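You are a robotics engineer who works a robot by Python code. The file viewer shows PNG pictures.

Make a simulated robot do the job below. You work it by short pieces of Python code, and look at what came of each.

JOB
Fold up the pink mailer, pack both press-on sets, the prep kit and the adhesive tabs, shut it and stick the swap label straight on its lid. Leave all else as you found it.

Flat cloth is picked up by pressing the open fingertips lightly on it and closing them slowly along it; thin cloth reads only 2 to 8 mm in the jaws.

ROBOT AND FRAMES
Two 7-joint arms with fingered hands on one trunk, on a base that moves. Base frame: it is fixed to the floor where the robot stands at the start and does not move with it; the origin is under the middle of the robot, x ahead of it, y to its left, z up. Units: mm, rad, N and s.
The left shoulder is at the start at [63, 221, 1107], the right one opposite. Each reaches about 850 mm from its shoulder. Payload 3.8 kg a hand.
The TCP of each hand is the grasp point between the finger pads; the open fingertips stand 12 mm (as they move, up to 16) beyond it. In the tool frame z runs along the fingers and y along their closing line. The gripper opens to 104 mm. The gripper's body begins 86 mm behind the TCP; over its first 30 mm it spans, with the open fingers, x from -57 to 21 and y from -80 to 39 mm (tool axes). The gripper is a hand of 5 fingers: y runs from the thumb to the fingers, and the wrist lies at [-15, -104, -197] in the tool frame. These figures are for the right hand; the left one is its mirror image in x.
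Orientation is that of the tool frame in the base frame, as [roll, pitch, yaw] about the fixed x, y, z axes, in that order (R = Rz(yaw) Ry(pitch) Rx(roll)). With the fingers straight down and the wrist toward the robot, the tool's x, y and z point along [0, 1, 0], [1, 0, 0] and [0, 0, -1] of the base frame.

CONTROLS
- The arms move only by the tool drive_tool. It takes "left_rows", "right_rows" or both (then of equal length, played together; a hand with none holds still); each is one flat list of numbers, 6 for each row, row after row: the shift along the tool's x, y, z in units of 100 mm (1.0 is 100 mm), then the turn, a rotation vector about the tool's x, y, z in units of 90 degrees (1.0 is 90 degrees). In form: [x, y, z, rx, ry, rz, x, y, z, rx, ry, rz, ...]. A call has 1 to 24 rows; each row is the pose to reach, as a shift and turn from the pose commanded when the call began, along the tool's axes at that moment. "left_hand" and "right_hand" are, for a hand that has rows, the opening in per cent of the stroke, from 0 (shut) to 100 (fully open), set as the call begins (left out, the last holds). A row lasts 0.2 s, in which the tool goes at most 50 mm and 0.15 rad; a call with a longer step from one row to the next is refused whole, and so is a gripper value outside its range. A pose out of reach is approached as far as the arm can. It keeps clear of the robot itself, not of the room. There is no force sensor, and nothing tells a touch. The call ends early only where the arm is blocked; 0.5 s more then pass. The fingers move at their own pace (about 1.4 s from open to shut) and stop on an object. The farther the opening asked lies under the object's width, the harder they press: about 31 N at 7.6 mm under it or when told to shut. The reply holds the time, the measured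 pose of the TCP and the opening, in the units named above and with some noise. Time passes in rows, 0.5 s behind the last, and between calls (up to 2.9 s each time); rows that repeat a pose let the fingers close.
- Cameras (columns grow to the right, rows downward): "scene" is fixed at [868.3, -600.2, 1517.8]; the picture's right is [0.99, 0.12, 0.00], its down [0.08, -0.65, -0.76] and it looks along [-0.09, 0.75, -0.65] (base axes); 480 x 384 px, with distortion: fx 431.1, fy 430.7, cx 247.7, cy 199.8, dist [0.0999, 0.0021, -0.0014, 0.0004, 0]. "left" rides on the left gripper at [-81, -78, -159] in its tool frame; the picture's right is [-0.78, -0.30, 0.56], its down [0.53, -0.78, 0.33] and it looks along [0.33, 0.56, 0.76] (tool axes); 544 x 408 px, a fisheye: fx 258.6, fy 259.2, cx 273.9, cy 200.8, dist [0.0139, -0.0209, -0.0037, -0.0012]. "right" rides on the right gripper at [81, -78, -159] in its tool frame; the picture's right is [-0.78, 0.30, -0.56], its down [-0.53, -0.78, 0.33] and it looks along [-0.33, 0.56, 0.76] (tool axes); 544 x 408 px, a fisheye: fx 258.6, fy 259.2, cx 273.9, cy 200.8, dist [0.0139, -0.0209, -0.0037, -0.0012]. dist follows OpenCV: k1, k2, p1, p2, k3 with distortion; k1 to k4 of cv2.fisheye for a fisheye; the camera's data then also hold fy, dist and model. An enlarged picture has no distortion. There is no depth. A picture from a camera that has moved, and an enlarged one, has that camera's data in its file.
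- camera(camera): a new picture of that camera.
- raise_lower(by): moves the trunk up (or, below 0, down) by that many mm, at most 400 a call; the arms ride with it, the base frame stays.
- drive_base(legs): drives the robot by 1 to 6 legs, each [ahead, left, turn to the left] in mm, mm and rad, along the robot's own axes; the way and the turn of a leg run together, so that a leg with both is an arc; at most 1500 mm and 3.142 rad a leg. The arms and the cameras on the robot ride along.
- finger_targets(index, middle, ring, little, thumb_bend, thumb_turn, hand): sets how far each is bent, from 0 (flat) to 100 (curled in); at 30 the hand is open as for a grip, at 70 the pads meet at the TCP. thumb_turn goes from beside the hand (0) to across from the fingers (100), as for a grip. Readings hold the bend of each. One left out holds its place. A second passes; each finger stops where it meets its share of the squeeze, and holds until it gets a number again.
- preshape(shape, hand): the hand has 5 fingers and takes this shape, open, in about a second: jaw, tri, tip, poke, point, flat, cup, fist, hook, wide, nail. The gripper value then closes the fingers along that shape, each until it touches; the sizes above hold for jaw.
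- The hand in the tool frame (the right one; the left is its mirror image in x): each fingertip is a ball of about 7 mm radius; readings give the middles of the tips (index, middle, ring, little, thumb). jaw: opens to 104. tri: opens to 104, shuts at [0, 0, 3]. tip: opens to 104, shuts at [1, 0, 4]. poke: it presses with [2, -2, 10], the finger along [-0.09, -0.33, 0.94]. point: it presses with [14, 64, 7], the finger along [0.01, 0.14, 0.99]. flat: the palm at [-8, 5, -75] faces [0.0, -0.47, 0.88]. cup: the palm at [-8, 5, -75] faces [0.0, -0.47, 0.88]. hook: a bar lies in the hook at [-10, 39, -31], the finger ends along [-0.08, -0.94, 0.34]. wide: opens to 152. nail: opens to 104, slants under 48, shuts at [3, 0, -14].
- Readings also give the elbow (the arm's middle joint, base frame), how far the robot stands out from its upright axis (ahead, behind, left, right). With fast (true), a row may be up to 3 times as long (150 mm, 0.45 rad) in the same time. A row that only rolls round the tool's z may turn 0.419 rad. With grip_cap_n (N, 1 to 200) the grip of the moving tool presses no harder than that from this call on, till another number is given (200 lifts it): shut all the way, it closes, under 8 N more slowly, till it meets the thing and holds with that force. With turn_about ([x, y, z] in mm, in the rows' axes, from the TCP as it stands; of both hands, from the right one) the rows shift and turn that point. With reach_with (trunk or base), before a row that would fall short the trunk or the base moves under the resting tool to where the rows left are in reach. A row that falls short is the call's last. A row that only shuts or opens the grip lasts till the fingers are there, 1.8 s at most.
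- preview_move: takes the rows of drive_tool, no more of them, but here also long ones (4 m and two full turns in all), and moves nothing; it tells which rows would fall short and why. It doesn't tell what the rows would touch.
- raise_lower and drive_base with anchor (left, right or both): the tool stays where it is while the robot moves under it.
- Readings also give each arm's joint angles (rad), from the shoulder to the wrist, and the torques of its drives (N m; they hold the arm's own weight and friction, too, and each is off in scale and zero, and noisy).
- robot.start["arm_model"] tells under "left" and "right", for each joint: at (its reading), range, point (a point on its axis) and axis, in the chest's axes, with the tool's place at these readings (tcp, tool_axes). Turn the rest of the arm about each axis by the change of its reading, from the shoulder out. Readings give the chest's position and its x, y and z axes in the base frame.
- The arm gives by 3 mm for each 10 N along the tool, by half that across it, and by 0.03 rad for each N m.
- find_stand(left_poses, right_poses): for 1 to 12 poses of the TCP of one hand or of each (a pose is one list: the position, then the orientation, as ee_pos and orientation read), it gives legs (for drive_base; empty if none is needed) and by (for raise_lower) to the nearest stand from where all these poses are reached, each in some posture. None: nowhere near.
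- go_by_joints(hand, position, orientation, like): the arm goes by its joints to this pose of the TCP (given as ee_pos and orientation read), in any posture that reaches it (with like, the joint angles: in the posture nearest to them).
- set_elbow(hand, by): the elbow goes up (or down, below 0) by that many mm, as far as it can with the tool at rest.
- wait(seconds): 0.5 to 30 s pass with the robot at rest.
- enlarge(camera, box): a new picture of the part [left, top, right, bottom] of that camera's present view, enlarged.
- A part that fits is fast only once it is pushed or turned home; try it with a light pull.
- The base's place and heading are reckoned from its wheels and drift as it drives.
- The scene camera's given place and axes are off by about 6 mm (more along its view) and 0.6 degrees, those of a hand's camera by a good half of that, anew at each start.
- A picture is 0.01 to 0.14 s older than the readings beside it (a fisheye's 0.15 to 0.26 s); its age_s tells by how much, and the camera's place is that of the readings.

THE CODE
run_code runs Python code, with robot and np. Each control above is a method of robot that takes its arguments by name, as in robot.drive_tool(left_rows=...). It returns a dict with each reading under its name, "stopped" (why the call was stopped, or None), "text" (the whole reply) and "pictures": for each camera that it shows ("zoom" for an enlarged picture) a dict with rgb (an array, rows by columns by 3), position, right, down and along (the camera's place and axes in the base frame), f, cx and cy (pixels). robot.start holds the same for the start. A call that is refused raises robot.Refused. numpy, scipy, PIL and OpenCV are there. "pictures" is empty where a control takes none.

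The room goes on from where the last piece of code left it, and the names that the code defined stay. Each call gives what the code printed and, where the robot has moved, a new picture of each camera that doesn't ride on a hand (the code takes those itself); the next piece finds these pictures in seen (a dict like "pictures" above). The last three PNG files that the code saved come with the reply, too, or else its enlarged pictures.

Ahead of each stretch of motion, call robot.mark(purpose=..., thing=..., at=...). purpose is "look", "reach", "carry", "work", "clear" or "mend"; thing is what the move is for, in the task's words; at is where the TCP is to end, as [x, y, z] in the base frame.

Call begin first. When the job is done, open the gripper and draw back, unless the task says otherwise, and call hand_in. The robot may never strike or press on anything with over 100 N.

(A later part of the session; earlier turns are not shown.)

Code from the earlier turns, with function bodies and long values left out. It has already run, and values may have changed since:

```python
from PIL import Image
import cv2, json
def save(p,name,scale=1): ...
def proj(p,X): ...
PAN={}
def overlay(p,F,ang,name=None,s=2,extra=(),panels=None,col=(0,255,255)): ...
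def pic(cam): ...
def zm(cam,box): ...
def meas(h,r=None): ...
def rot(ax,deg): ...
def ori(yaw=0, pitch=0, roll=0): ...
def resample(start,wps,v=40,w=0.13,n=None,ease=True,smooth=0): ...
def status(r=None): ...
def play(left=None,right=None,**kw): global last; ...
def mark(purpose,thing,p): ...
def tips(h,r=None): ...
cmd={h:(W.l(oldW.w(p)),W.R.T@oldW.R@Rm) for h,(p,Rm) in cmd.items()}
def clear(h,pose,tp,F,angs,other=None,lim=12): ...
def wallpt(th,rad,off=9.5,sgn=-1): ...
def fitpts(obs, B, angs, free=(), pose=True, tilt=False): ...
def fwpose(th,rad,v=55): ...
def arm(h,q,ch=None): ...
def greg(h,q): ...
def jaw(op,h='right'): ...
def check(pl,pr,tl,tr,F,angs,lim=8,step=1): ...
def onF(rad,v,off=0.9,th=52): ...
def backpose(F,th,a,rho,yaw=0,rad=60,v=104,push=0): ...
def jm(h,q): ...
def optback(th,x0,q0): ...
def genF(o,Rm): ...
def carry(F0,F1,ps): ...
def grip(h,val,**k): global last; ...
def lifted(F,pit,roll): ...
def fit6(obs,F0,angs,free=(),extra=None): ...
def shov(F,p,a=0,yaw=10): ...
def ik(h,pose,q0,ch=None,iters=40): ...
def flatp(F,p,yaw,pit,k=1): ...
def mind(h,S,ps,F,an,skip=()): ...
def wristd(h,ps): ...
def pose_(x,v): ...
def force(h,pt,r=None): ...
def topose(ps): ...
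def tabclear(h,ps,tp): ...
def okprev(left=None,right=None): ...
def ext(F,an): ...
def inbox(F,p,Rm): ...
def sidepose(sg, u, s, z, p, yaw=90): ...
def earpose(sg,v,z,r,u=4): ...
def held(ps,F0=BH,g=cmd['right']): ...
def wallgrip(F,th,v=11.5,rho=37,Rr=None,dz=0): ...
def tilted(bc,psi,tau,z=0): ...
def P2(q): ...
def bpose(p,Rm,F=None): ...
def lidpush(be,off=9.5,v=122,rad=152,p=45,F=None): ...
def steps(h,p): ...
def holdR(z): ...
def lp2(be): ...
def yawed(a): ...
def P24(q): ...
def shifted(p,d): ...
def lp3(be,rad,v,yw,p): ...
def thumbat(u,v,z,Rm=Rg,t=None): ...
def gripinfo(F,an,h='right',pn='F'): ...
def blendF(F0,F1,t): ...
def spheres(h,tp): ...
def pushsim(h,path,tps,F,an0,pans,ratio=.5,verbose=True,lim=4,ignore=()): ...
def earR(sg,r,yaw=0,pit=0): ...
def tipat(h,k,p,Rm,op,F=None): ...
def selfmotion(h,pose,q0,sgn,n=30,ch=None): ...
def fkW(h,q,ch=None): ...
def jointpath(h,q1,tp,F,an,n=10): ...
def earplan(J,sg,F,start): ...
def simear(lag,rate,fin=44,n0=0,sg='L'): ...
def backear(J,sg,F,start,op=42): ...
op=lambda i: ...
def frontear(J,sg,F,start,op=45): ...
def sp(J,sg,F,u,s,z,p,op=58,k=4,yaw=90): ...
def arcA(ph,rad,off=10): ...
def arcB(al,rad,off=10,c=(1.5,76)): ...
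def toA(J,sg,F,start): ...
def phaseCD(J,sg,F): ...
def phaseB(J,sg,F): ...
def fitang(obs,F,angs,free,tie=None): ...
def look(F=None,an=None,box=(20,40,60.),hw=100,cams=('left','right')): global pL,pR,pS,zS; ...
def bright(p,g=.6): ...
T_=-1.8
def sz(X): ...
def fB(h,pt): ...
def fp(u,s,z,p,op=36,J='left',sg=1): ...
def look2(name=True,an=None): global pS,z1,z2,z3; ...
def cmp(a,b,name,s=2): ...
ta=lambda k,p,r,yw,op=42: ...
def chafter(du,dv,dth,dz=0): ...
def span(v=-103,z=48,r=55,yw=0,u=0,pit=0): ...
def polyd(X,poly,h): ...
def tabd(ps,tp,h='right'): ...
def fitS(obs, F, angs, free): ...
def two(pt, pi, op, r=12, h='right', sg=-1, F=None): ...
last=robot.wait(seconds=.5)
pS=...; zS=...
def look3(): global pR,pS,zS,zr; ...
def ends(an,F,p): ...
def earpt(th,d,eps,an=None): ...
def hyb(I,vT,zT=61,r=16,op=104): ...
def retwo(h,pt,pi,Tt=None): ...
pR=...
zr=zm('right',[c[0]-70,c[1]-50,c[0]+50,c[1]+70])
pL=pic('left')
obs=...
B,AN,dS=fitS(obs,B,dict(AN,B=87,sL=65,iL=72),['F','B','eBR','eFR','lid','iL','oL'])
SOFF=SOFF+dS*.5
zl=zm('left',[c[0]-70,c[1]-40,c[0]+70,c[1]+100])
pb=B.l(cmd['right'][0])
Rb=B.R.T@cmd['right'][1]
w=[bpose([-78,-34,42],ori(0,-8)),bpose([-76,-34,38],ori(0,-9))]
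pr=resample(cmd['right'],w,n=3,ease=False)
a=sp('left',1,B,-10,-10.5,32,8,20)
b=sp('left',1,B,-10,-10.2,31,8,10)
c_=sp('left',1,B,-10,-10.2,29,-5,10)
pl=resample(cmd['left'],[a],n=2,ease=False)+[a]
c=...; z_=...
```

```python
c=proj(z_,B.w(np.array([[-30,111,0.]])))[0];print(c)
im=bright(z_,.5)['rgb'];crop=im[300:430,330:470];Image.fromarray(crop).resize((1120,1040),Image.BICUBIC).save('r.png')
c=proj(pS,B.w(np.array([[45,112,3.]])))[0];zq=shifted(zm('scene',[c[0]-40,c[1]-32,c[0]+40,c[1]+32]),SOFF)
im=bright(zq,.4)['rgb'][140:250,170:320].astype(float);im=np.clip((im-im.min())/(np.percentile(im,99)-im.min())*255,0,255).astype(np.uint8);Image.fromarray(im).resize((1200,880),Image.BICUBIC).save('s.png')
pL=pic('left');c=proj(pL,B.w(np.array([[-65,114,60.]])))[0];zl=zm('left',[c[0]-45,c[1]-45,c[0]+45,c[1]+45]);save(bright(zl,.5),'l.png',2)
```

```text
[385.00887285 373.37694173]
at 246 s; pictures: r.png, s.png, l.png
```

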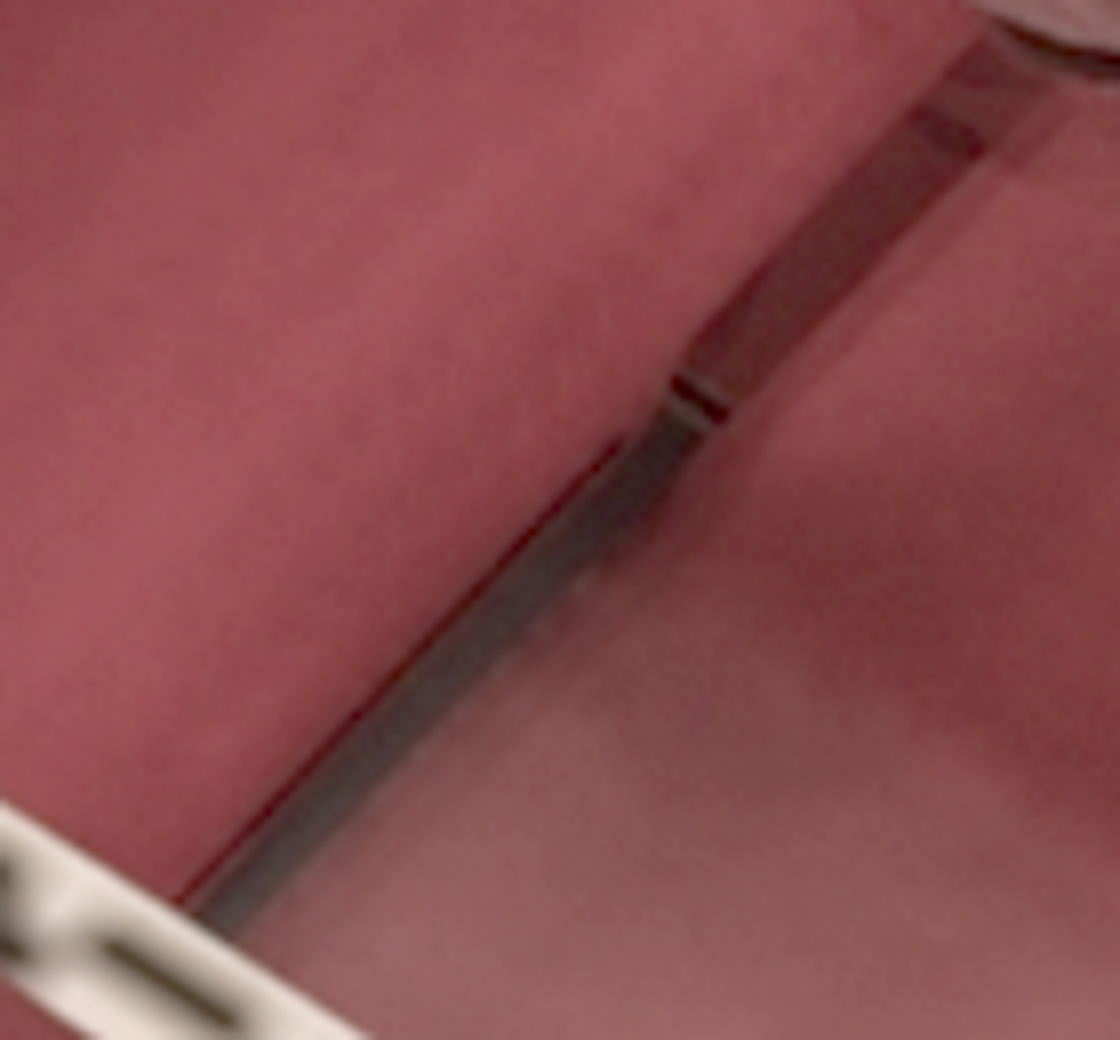

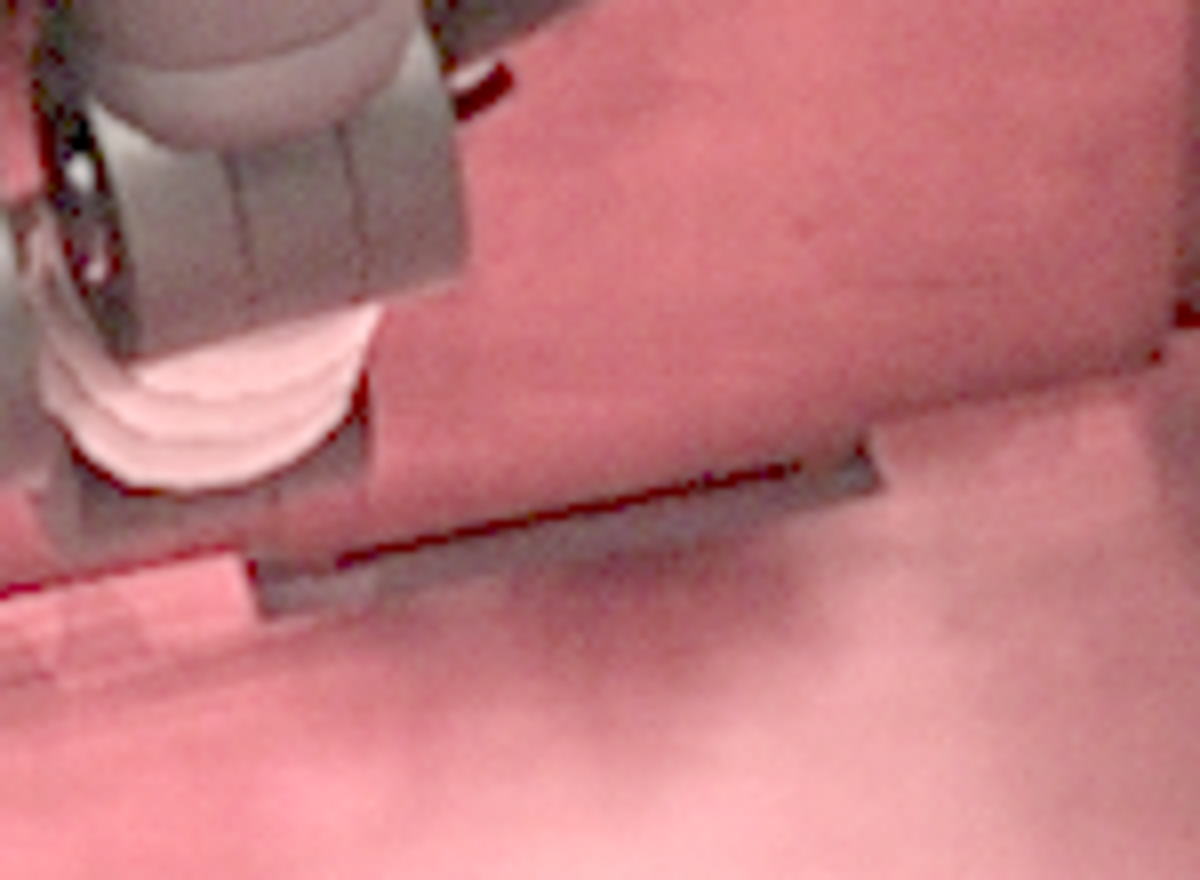

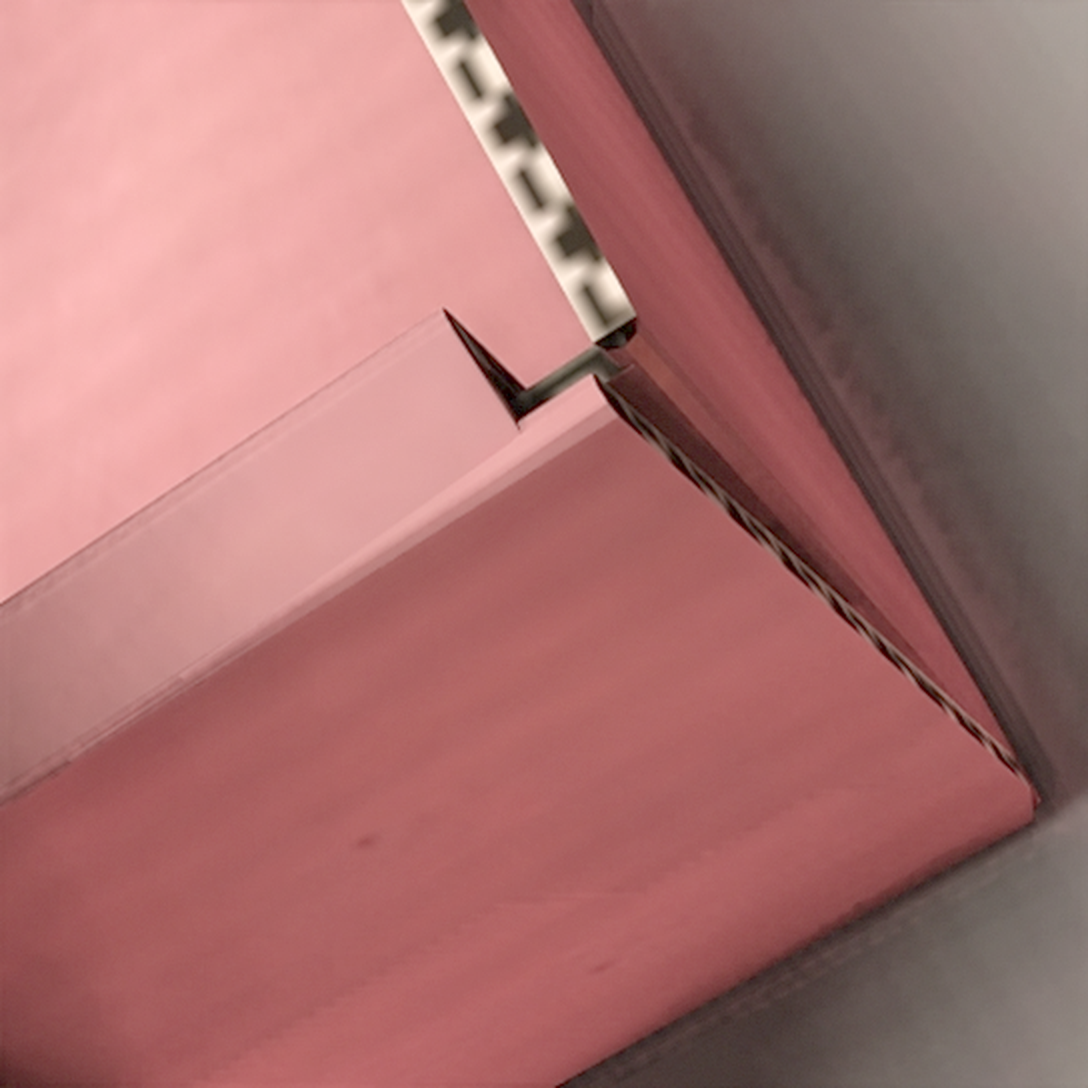

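```python
import inspect
print(AN)
look(box=(0,60,50.),hw=70)
status()
print(sz(tips('left')))
print(last['left_bend'],last['left_fingertips'])
print(last['text'])
```

```text
{'F': 82.1235545816072, 'B': 87.05531108122986, 'lid': 17.067219330580333, 'eFL': 90, 'eBL': 90, 'oL': 87.83645475279414, 'sL': 65, 'iL': 71.86096856041925, 'eBR': 71.86837372974887, 'eFR': 68.16801244798056}
left pos [-56.2  47.8  36.2] err [-1.6  2.   5.3] roterr [-0.5 -0.9 -0. ] open 13.6 q [ 1.93  0.11 -2.56  1.8   0.46 -0.14  1.51]
right pos [ -15.9 -112.    46.4] err [-0.6  0.6  8.4] roterr [ 0.1 -0.5  0.1] open 0.0 q [-0.04  0.56 -0.21  2.13  0.5  -1.36  0.07]
t 245.9 stopped None
[[-16.4  12.6  33. ]
 [  0.8  12.4  35. ]
 [ 16.8  20.7  36.5]
 [ 32.8  15.4  46.7]
 [ -9.   -8.1  34.4]]
[69.0, 68.0, 61.0, 67.0, 67.0, 100.0] [[-6.3, 12.3, 2.3], [11.0, 11.9, 0.4], [27.0, 20.1, -1.5], [43.0, 14.1, -11.2], [1.2, -8.5, 2.4]]
clock: 245.9
left_ee_pos: [692.6, 58.1, 838.6]
left_orientation: [-3.07, -0.007, 0.432]
left_opening: 13.6
left_shape: wide
left_bend: [69.0, 68.0, 61.0, 67.0, 67.0, 100.0]
left_fingertips: [[-6.3, 12.3, 2.3], [11.0, 11.9, 0.4], [27.0, 20.1, -1.5], [43.0, 14.1, -11.2], [1.2, -8.5, 2.4]]
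left_joint angles: [1.934, 0.11, -2.564, 1.805, 0.459, -0.138, 1.511]
left_joint torques: [10.03, 0.08, 5.68, -0.28, -0.2, 0.53, -0.09]
left_elbow: [604.0, 324.2, 1313.1]
right_ee_pos: [696.0, -106.7, 848.8]
right_orientation: [-2.993, 0.004, 2.005]
right_opening: 0.0
right_shape: jaw
right_bend: [70.0, 71.0, 70.0, 71.0, 72.0, 100.0]
right_fingertips: [[4.9, 5.8, 3.3], [-11.4, 6.8, 1.6], [-27.9, 6.9, 0.5], [-42.1, 5.1, -12.6], [0.6, -6.1, 3.0]]
right_joint angles: [-0.044, 0.555, -0.209, 2.131, 0.501, -1.358, 0.072]
right_joint torques: [0.29, 2.42, 0.39, 0.03, -0.08, -0.55, 0.02]
right_elbow: [347.2, -292.5, 990.7]
left joints allow a turn about the tool's z of: [0.0, -2.793]
trunk travel left (down, up): [-314.0, 142.0]
robot x, y, heading: [301.9, 72.4, 0.04]
stands out: [457.0, 377.0, 359.0, 443.0]
chest position: [284.7, 73.2, 1246.9]
chest axes: [[0.9978, 0.0426, -0.0504], [-0.0427, 0.9991, -0.0005], [0.0504, 0.0027, 0.9987]]
at 246 s; pictures: s.png, l.png, r.png
```

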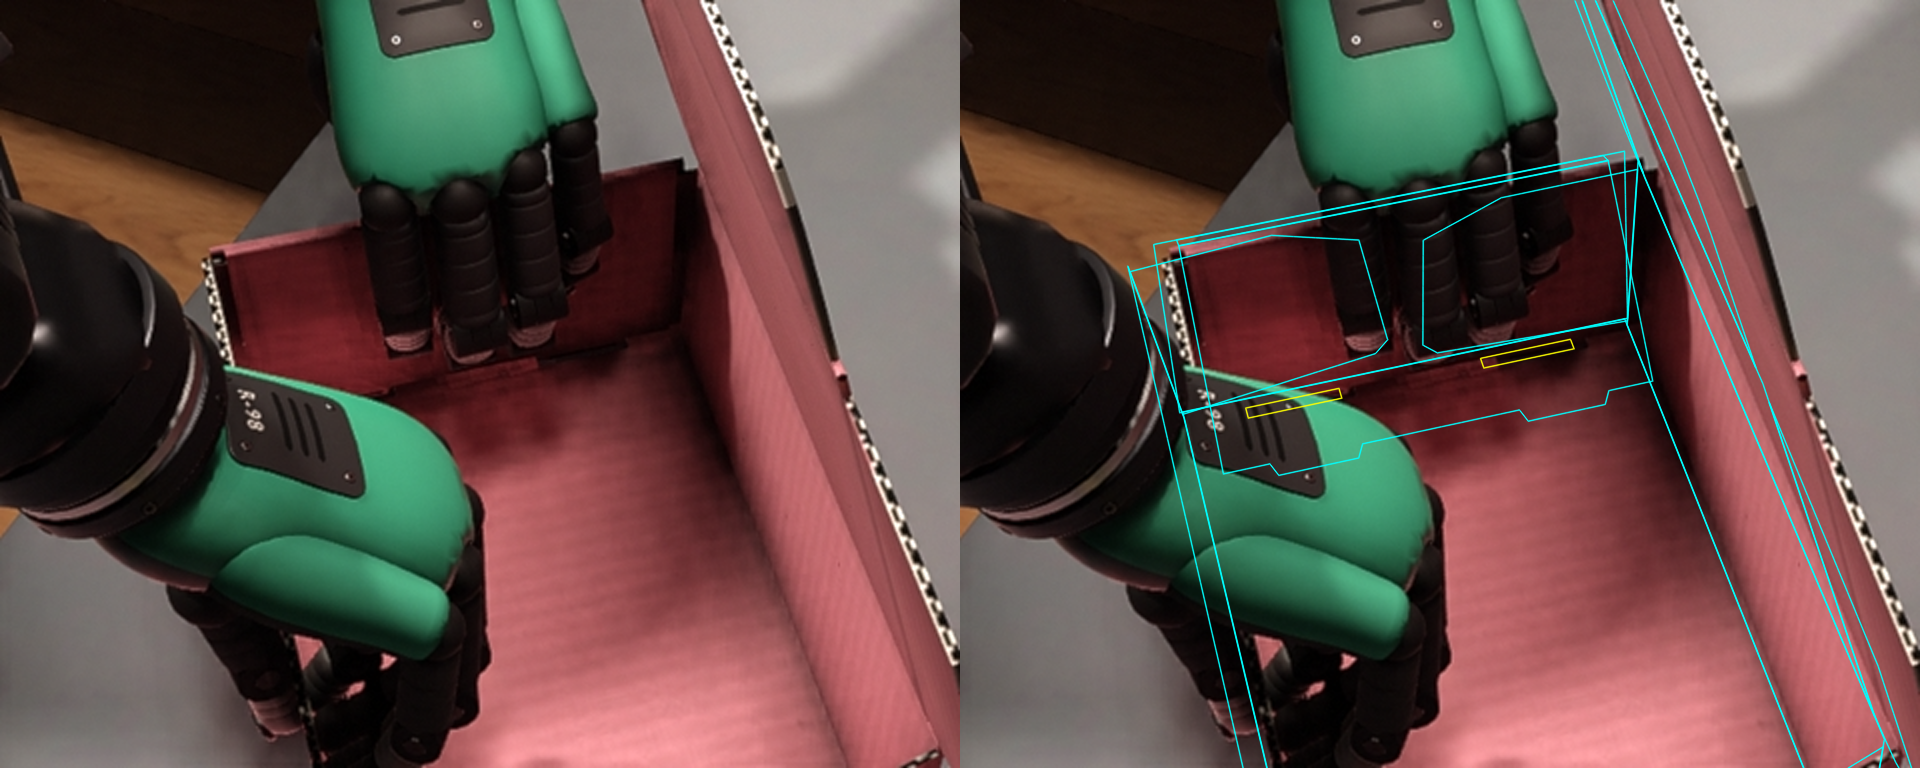

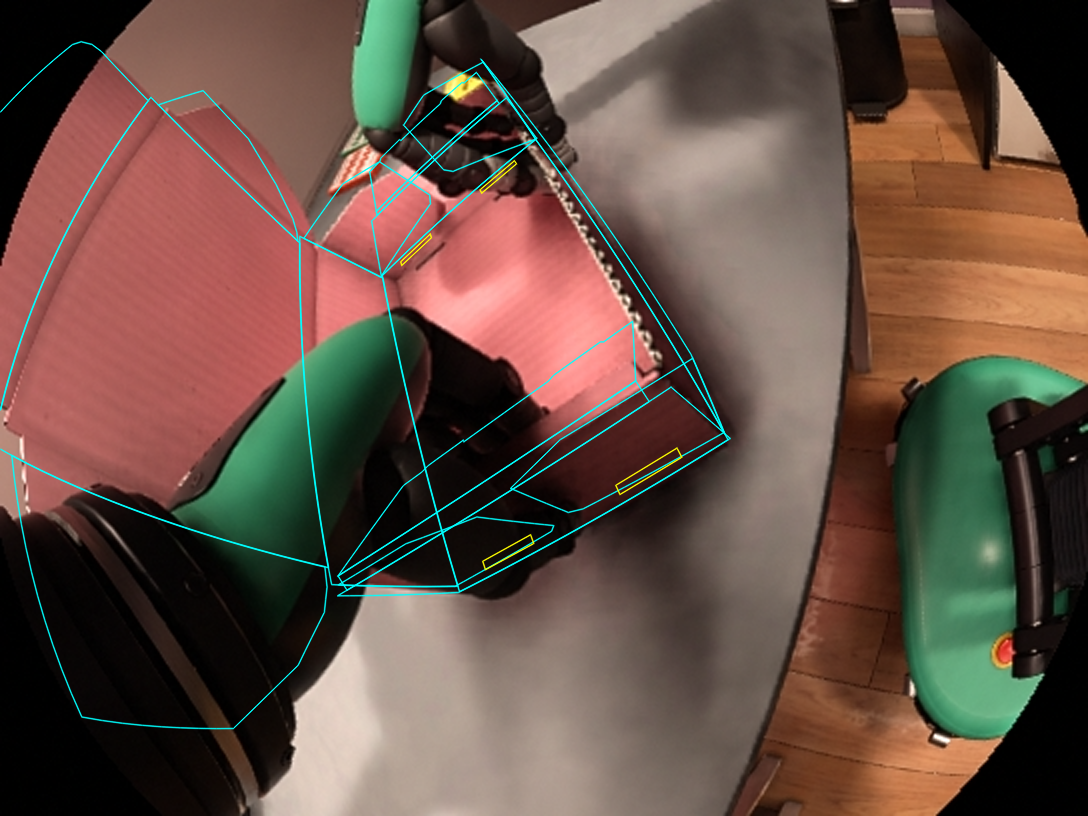

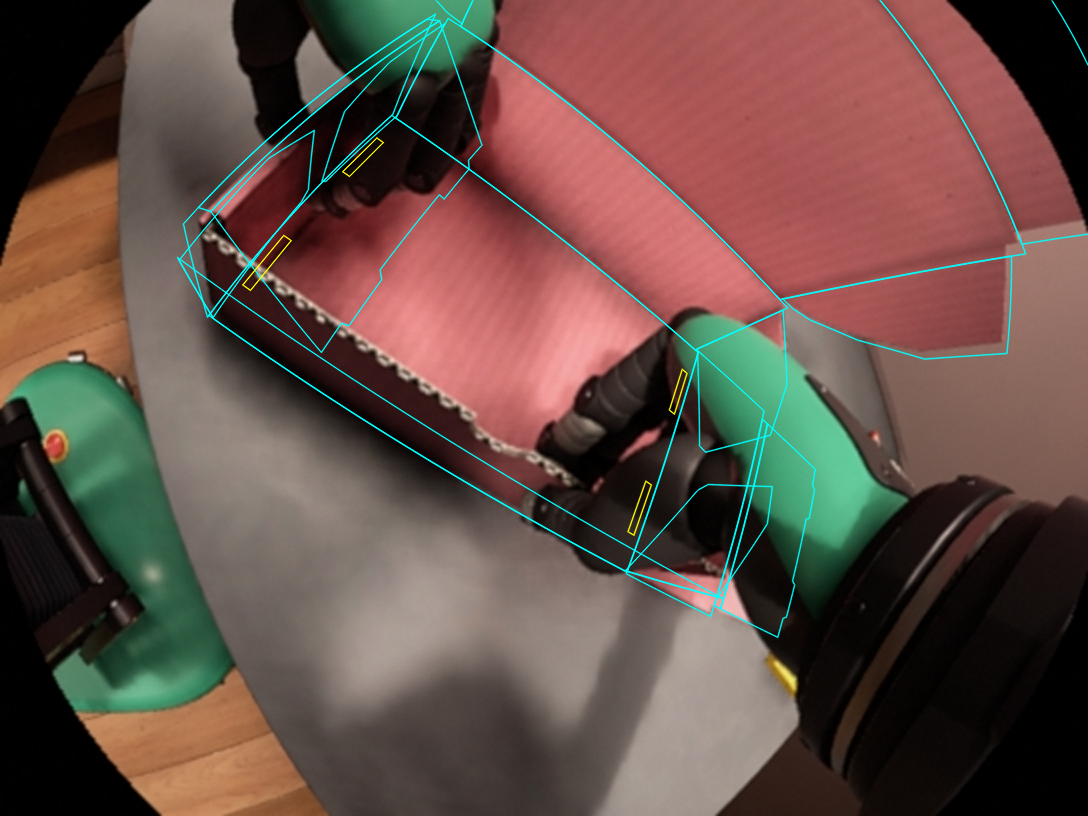

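```python
for k,v in PAN.items(): print(k,{a:(np.round(b,1).tolist() if not isinstance(b,(str,type(None))) else b) for a,b in v.items()})
c=proj(pS,B.w(np.array([[48,106,2.]])))[0];print(c)
z1=zm('scene',[c[0]-24,c[1]-20,c[0]+24,c[1]+18])
c2=proj(pS,B.w(np.array([[80,112,70.]])))[0]
z2=zm('scene',[c2[0]-20,c2[1]-16,c2[0]+20,c2[1]+16])
def up(a,g=0.6,s=2): 
    a=(255*(a/255.)**g).astype(np.uint8);return cv2.resize(a,None,fx=s,fy=s,interpolation=cv2.INTER_CUBIC)
Image.fromarray(up(z1['rgb'])).save('a.png');Image.fromarray(up(z2['rgb'])).save('b.png')
z3=zm('right',[85,85,165,150]);Image.fromarray(up(z3['rgb'])).save('c.png')
```

```text
base {'par': None, 'p0': [0.0, 0.0, 0.0], 'ax': [1.0, 0.0, 0.0], 'poly': [[-74.5, -118.5, 0.0], [74.5, -118.5, 0.0], [74.5, 118.5, 0.0], [-74.5, 118.5, 0.0]]}
F {'par': 'base', 'p0': [-74.5, 0.0, 0.0], 'ax': [0.0, 1.0, 0.0], 'poly': [[-74.5, -115.7, 0.0], [-74.5, 115.7, 0.0], [-147.5, 115.7, 0.0], [-147.5, -115.7, 0.0]]}
B {'par': 'base', 'p0': [74.5, 0.0, 0.0], 'ax': [0.0, -1.0, 0.0], 'poly': [[74.5, -115.5, 0.0], [148.3, -115.5, 0.0], [148.3, 115.5, 0.0], [74.5, 115.5, 0.0]]}
lid {'par': 'B', 'p0': [148.3, 0.0, 0.0], 'ax': [0.0, -1.0, 0.0], 'poly': [[148.3, -108.0, 0.0], [292.3, -108.0, 0.0], [292.3, 108.0, 0.0], [148.3, 108.0, 0.0]]}
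T {'par': 'lid', 'p0': [292.3, 0.0, 0.0], 'ax': [0.0, -1.0, 0.0], 'poly': [[292.3, -102.7, 0.0], [340.0, -102.7, 0.0], [349.0, -100.0, 0.0], [356.0, -93.0, 0.0], [358.6, -84.0, 0.0], [358.6, 84.0, 0.0], [356.0, 93.0, 0.0], [349.0, 100.0, 0.0], [340.0, 102.7, 0.0], [292.3, 102.7, 0.0]]}
eFL {'par': 'F', 'p0': [0.0, 115.7, 0.0], 'ax': [1.0, 0.0, 0.0], 'poly': [[-76.5, 115.7, 0.0], [-77.0, 180.5, 0.0], [-81.6, 185.5, 0.0], [-129.2, 185.5, 0.0], [-142.3, 160.1, 0.0], [-145.0, 115.7, 0.0]]}
eBL {'par': 'B', 'p0': [0.0, 115.5, 0.0], 'ax': [1.0, 0.0, 0.0], 'poly': [[76.5, 115.5, 0.0], [77.0, 180.5, 0.0], [81.8, 185.4, 0.0], [129.2, 185.4, 0.0], [142.2, 160.2, 0.0], [145.0, 115.5, 0.0]]}
oL {'par': 'base', 'p0': [0.0, 118.5, 0.0], 'ax': [1.0, 0.0, 0.0], 'poly': [[-75.5, 118.5, 0.0], [75.5, 118.5, 0.0], [75.5, 192.4, 0.0], [-75.5, 192.4, 0.0]]}
sL {'par': 'oL', 'p0': [0.0, 192.4, 0.0], 'ax': [1.0, 0.0, 0.0], 'poly': [[-68.4, 192.4, 0.0], [68.4, 192.4, 0.0], [68.4, 199.0, 0.0], [-68.4, 199.0, 0.0]]}
iL {'par': 'sL', 'p0': [0.0, 199.0, 0.0], 'ax': [1.0, 0.0, 0.0], 'poly': [[-68.4, 199.0, 0.0], [68.4, 199.0, 0.0], [68.4, 270.0, 0.0], [54.0, 270.0, 0.0], [52.0, 274.0, 0.0], [27.0, 274.0, 0.0], [25.0, 270.0, 0.0], [-25.0, 270.0, 0.0], [-27.0, 274.0, 0.0], [-52.0, 274.0, 0.0], [-54.0, 270.0, 0.0], [-68.4, 270.0, 0.0]]}
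dL {'par': 'lid', 'p0': [0.0, 108.0, 0.0], 'ax': [1.0, 0.0, 0.0], 'poly': [[150.5, 108.0, 0.0], [151.5, 117.0, 0.0], [156.2, 128.2, 0.0], [176.5, 150.0, 0.0], [211.1, 171.4, 0.0], [262.9, 171.1, 0.0], [285.1, 108.0, 0.0]]}
eFR {'par': 'F', 'p0': [0.0, -115.7, 0.0], 'ax': [-1.0, 0.0, 0.0], 'poly': [[-76.5, -115.7, 0.0], [-77.0, -180.5, 0.0], [-81.6, -185.5, 0.0], [-129.2, -185.5, 0.0], [-142.3, -160.1, 0.0], [-145.0, -115.7, 0.0]]}
eBR {'par': 'B', 'p0': [0.0, -115.5, 0.0], 'ax': [-1.0, 0.0, 0.0], 'poly': [[76.5, -115.5, 0.0], [77.0, -180.5, 0.0], [81.8, -185.4, 0.0], [129.2, -185.4, 0.0], [142.2, -160.2, 0.0], [145.0, -115.5, 0.0]]}
oR {'par': 'base', 'p0': [0.0, -118.5, 0.0], 'ax': [-1.0, 0.0, 0.0], 'poly': [[-75.5, -118.5, 0.0], [75.5, -118.5, 0.0], [75.5, -192.4, 0.0], [-75.5, -192.4, 0.0]]}
sR {'par': 'oR', 'p0': [0.0, -192.4, 0.0], 'ax': [-1.0, 0.0, 0.0], 'poly': [[-68.4, -192.4, 0.0], [68.4, -192.4, 0.0], [68.4, -199.0, 0.0], [-68.4, -199.0, 0.0]]}
iR {'par': 'sR', 'p0': [0.0, -199.0, 0.0], 'ax': [-1.0, 0.0, 0.0], 'poly': [[-68.4, -199.0, 0.0], [68.4, -199.0, 0.0], [68.4, -270.0, 0.0], [54.0, -270.0, 0.0], [52.0, -274.0, 0.0], [27.0, -274.0, 0.0], [25.0, -270.0, 0.0], [-25.0, -270.0, 0.0], [-27.0, -274.0, 0.0], [-52.0, -274.0, 0.0], [-54.0, -270.0, 0.0], [-68.4, -270.0, 0.0]]}
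dR {'par': 'lid', 'p0': [0.0, -108.0, 0.0], 'ax': [-1.0, 0.0, 0.0], 'poly': [[150.5, -108.0, 0.0], [151.5, -117.0, 0.0], [156.2, -128.2, 0.0], [176.5, -150.0, 0.0], [211.1, -171.4, 0.0], [262.9, -171.1, 0.0], [285.1, -108.0, 0.0]]}
[232.24152422 240.79307308]
at 246 s; pictures: a.png, b.png, c.png
```

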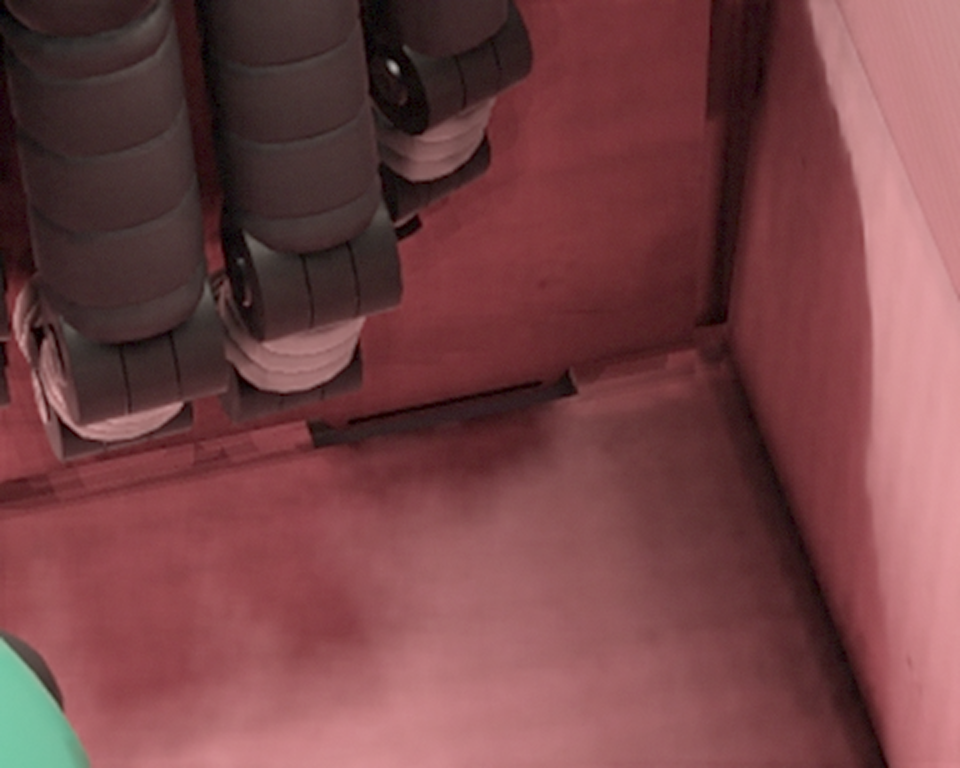

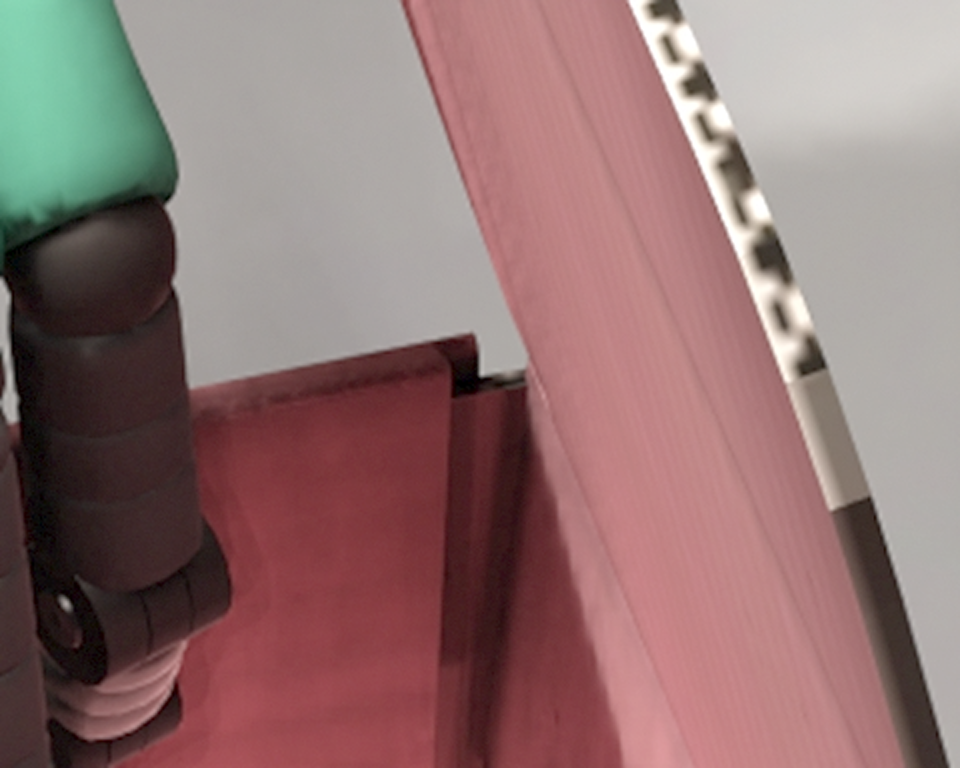

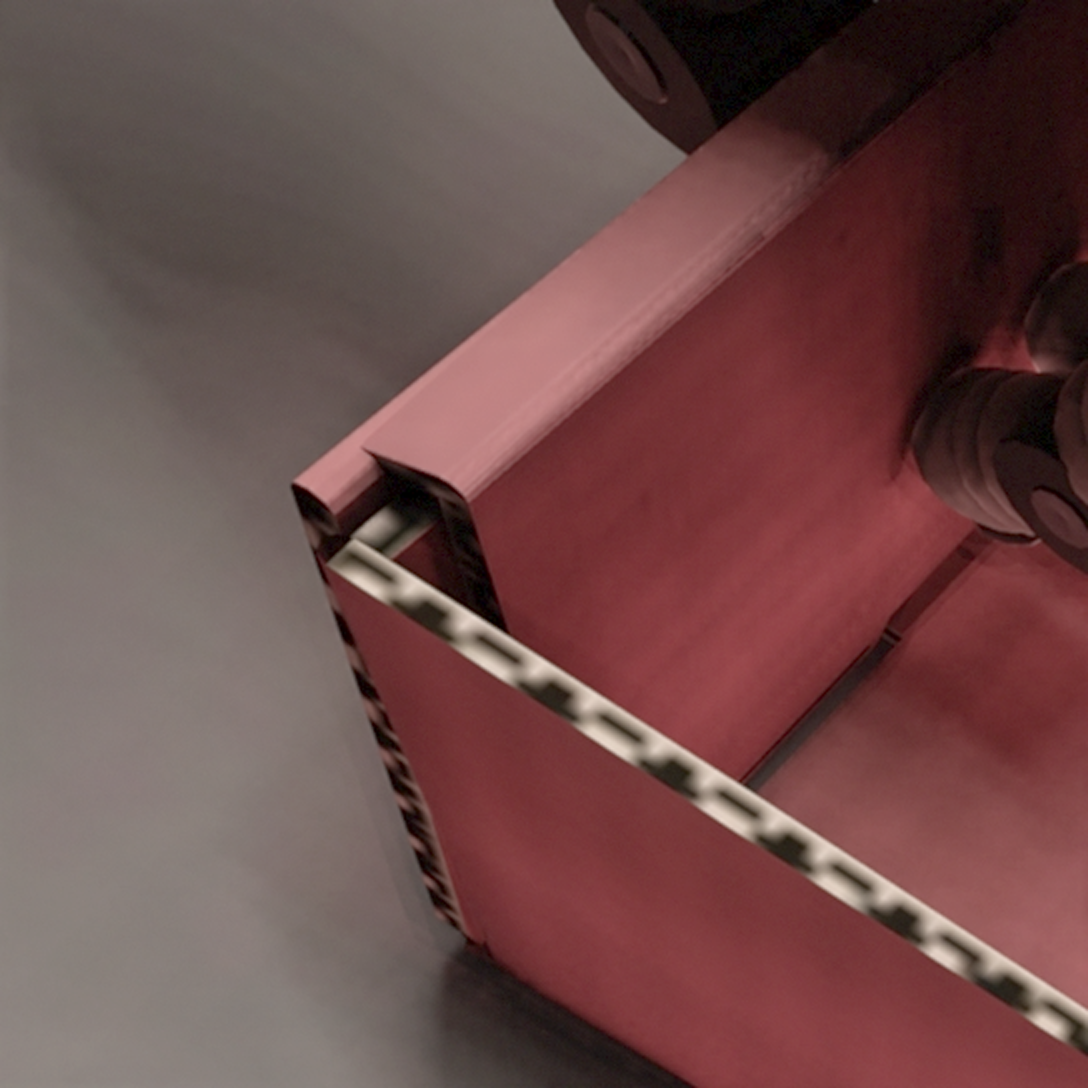

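```python
def avgz(cam,box,n=4):
    zs=[zm(cam,box) for _ in range(n)];z=dict(zs[0]);z['rgb']=np.mean([x['rgb'] for x in zs],0);return z
def crop(z,box,s=4,g=.6):
    a=np.array(z['rgb'],float)[box[1]:box[3],box[0]:box[2]];a=(a/ max(np.percentile(a,99.5),1)).clip(0,1)**g*255
    return cv2.resize(a.astype(np.uint8),None,fx=s,fy=s,interpolation=cv2.INTER_CUBIC)
zr=avgz('right',[115,105,175,150]);print(zr['rgb'].shape,zr['f'],B.l(zr['position']))
Image.fromarray(crop(zr,[0,0,544,408],2)).save('a.png')
zs_=avgz('scene',[c[0]-14,c[1]-10,c[0]+14,c[1]+8]);print(zs_['rgb'].shape,zs_['f'],B.l(zs_['position']))
Image.fromarray(crop(zs_,[0,0,480,384],2)).save('b.png')
```

```text
(544, 544, 3) 1604.5 [-130.17150775   48.90888216  218.05840906]
(384, 480, 3) 6750.5 [-117.88501375 -549.11702502  712.54706126]
at 246 s; pictures: a.png, b.png
```

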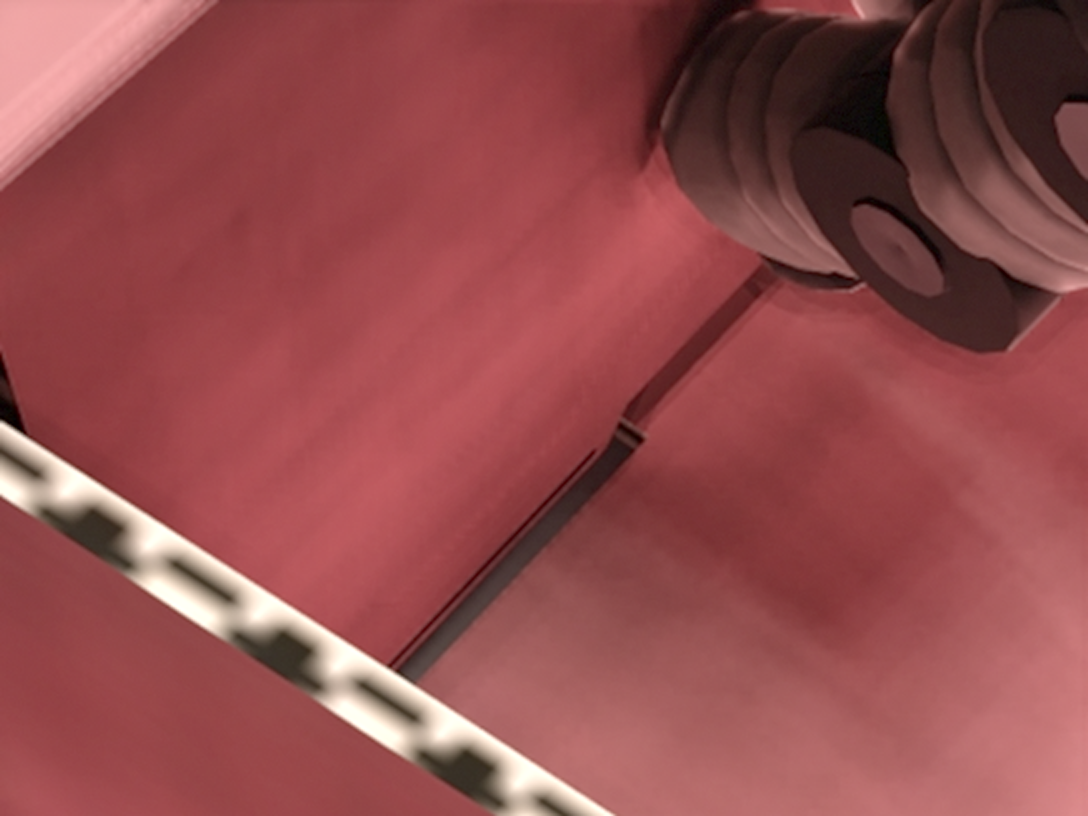

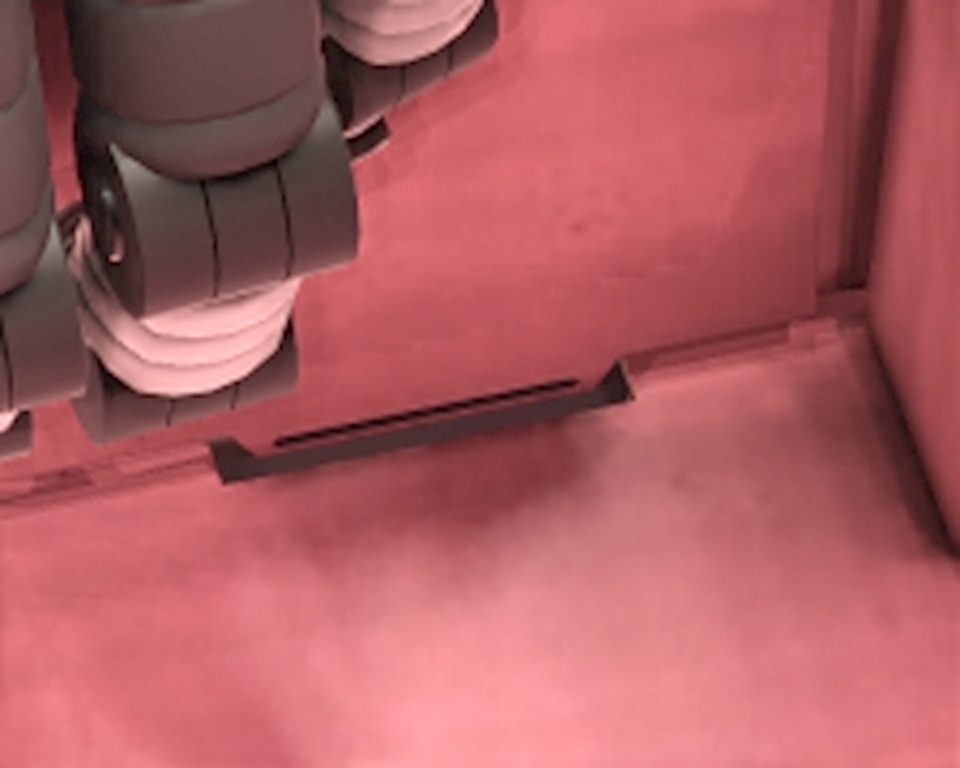

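```python
ims=[]
for P in ([39,-272,0.],[-39,-272,0.],[39,-112,0.],[-39,-112,0.]):
    c_=proj(pS,B.w(np.array([P])))[0];print(c_)
    try:
        z=avgz('scene',[c_[0]-16,c_[1]-12,c_[0]+16,min(c_[1]+12,384)],3);ims.append(crop(z,[0,0,480,384],2));print(z['f'],np.linalg.norm(B.w(np.array(P))-z['position']))
    except Exception as e: print(e)
Image.fromarray(np.hstack(ims[:2])).save('a.png')
if len(ims)>2: Image.fromarray(np.hstack(ims[2:])).save('b.png')
save(pS,'c.png',2)
```

```text
[287.96151186 409.28905567]
397 is not a number from 0 to 384
[241.12981986 424.16658892]
412 is not a number from 0 to 384
[257.59028371 323.73818189]
6507.5 850.5336651833097
[217.36572118 334.36835611]
6507.5 839.6531745106416
at 246 s; pictures: a.png, c.png
```

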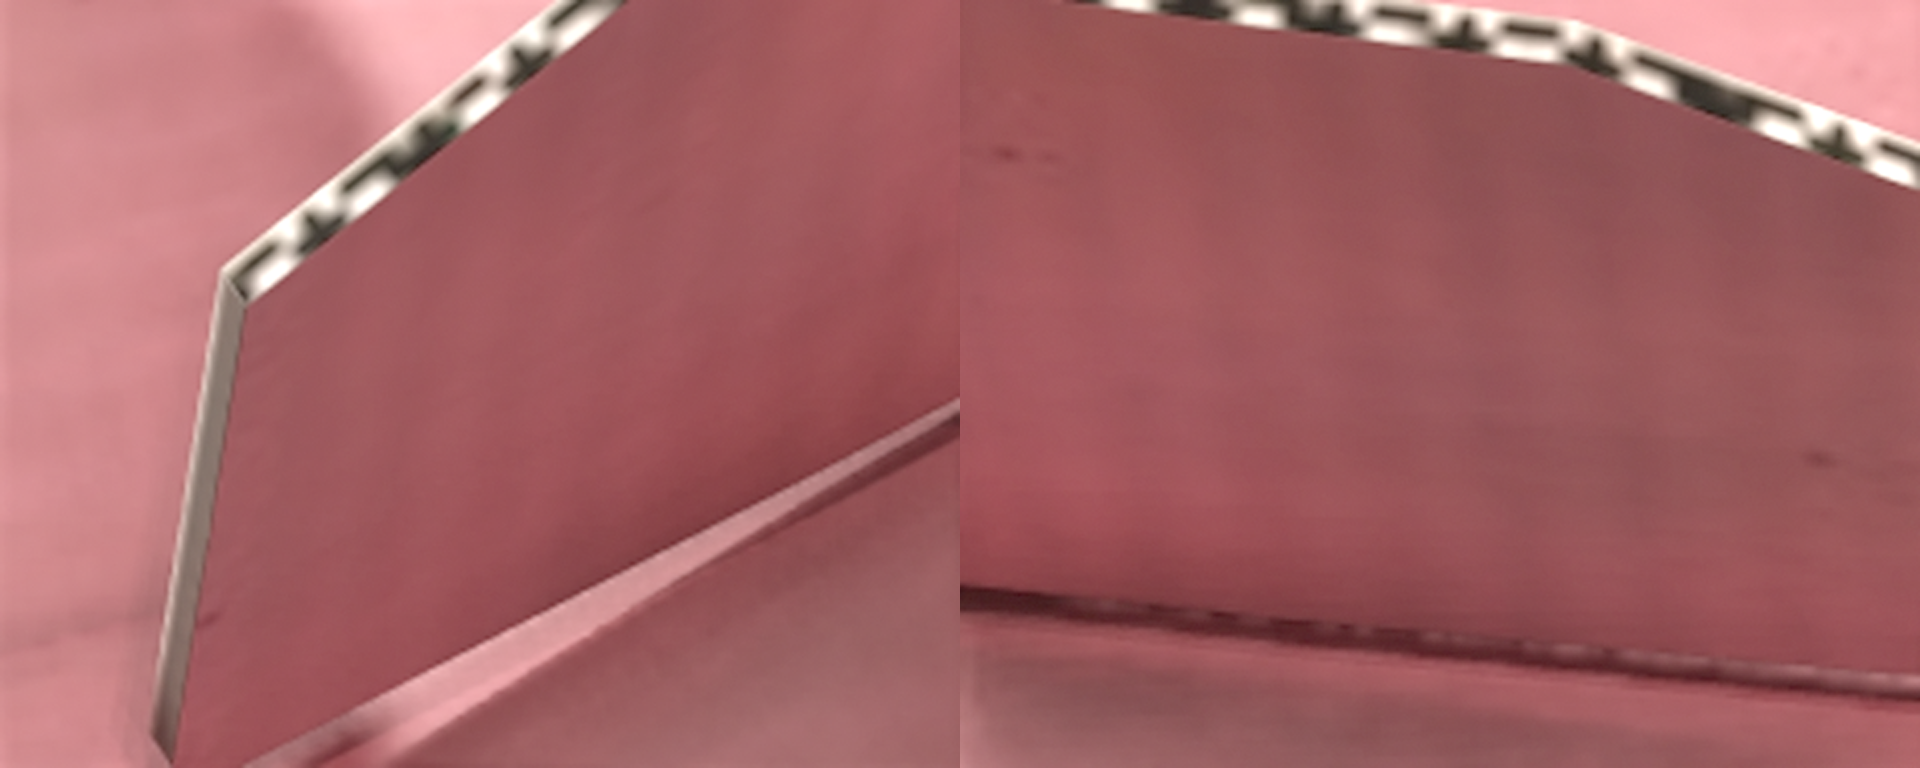

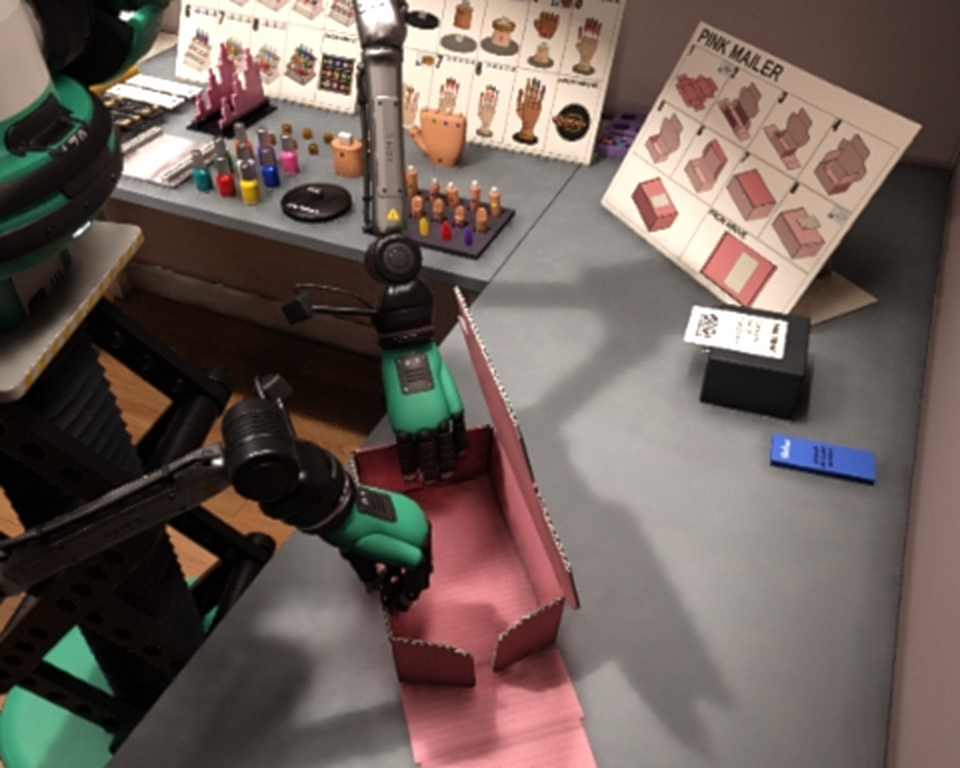

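```python
def ispic(x): return isinstance(x,dict) and 'rgb' in x and 'f' in x
L=[]
for k,v in list(globals().items()):
    if ispic(v): L.append((k,v))
    elif isinstance(v,(list,tuple)) and len(v) and ispic(v[0]): L+= [(f'{k}[{i}]',x) for i,x in enumerate(v) if ispic(x)]
    elif isinstance(v,dict) and len(v) and all(ispic(x) for x in v.values()): L+=[(f'{k}[{i}]',x) for i,x in v.items()]
print(len(L),[(k,v.get('cam'),int(v['f'])) for k,v in L])
from PIL import ImageDraw
th=[]
for k,v in L:
    im=Image.fromarray(np.array(v['rgb']).astype(np.uint8)).resize((200,160));ImageDraw.Draw(im).text((2,2),k,fill=(0,255,0));th.append(np.array(im))
while len(th)%9: th.append(np.zeros_like(th[0]))
Image.fromarray(np.vstack([np.hstack(th[i:i+9]) for i in range(0,len(th),9)])).save('a.png')
```

```text
57 [('seen[scene]', None, 431), ('z', 'scene', 6507), ('R', None, 258), ('S0', None, 431), ('L0', None, 258), ('R0', None, 258), ('zA', 'right', 894), ('zB', None, 1704), ('zC', None, 920), ('zD', None, 414), ('zE', None, 1596), ('zF', None, 1092), ('zG', None, 296), ('zH1', None, 1670), ('zH2', None, 1597), ('zH3', None, 617), ('cam', None, 1597), ('L1', None, 258), ('R1', None, 258), ('s', 'scene', 431), ('sc', 'scene', 431), ('sl_', None, 258), ('sr_', None, 258), ('raw2[scene]', None, 431), ('raw2[left]', None, 258), ('raw2[right]', None, 258), ('sA', 'scene', 431), ('rA', 'right', 258), ('zs', 'scene', 1106), ('zp', 'right', 792), ('lA', 'left', 258), ('zt', 'right', 1186), ('zr', 'right', 1604), ('rF', 'right', 258), ('zf', 'right', 919), ('lF', 'left', 258), ('z1', 'scene', 4312), ('z2', 'scene', 5166), ('zs2', 'scene', 874), ('zq', 'scene', 2588), ('zl', 'left', 1477), ('z3', 'right', 1015), ('pS', 'scene', 431), ('pL', 'left', 258), ('pR', 'right', 258), ('zS', 'scene', 1483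), ('zprev[0]', 'scene', 2070), ('zprev[1]', 'right', 369), ('zprev[2]', 'left', 439), ('pRp', 'right', 258), ('za', 'scene', 2586), ('zb', 'left', 1400), ('zc', 'right', 779), ('z_', 'right', 876), ('zi', 'right', 1524), ('zSA', 'scene', 2301), ('zs_', 'scene', 6750)]
at 246 s; pictures: a.png
```

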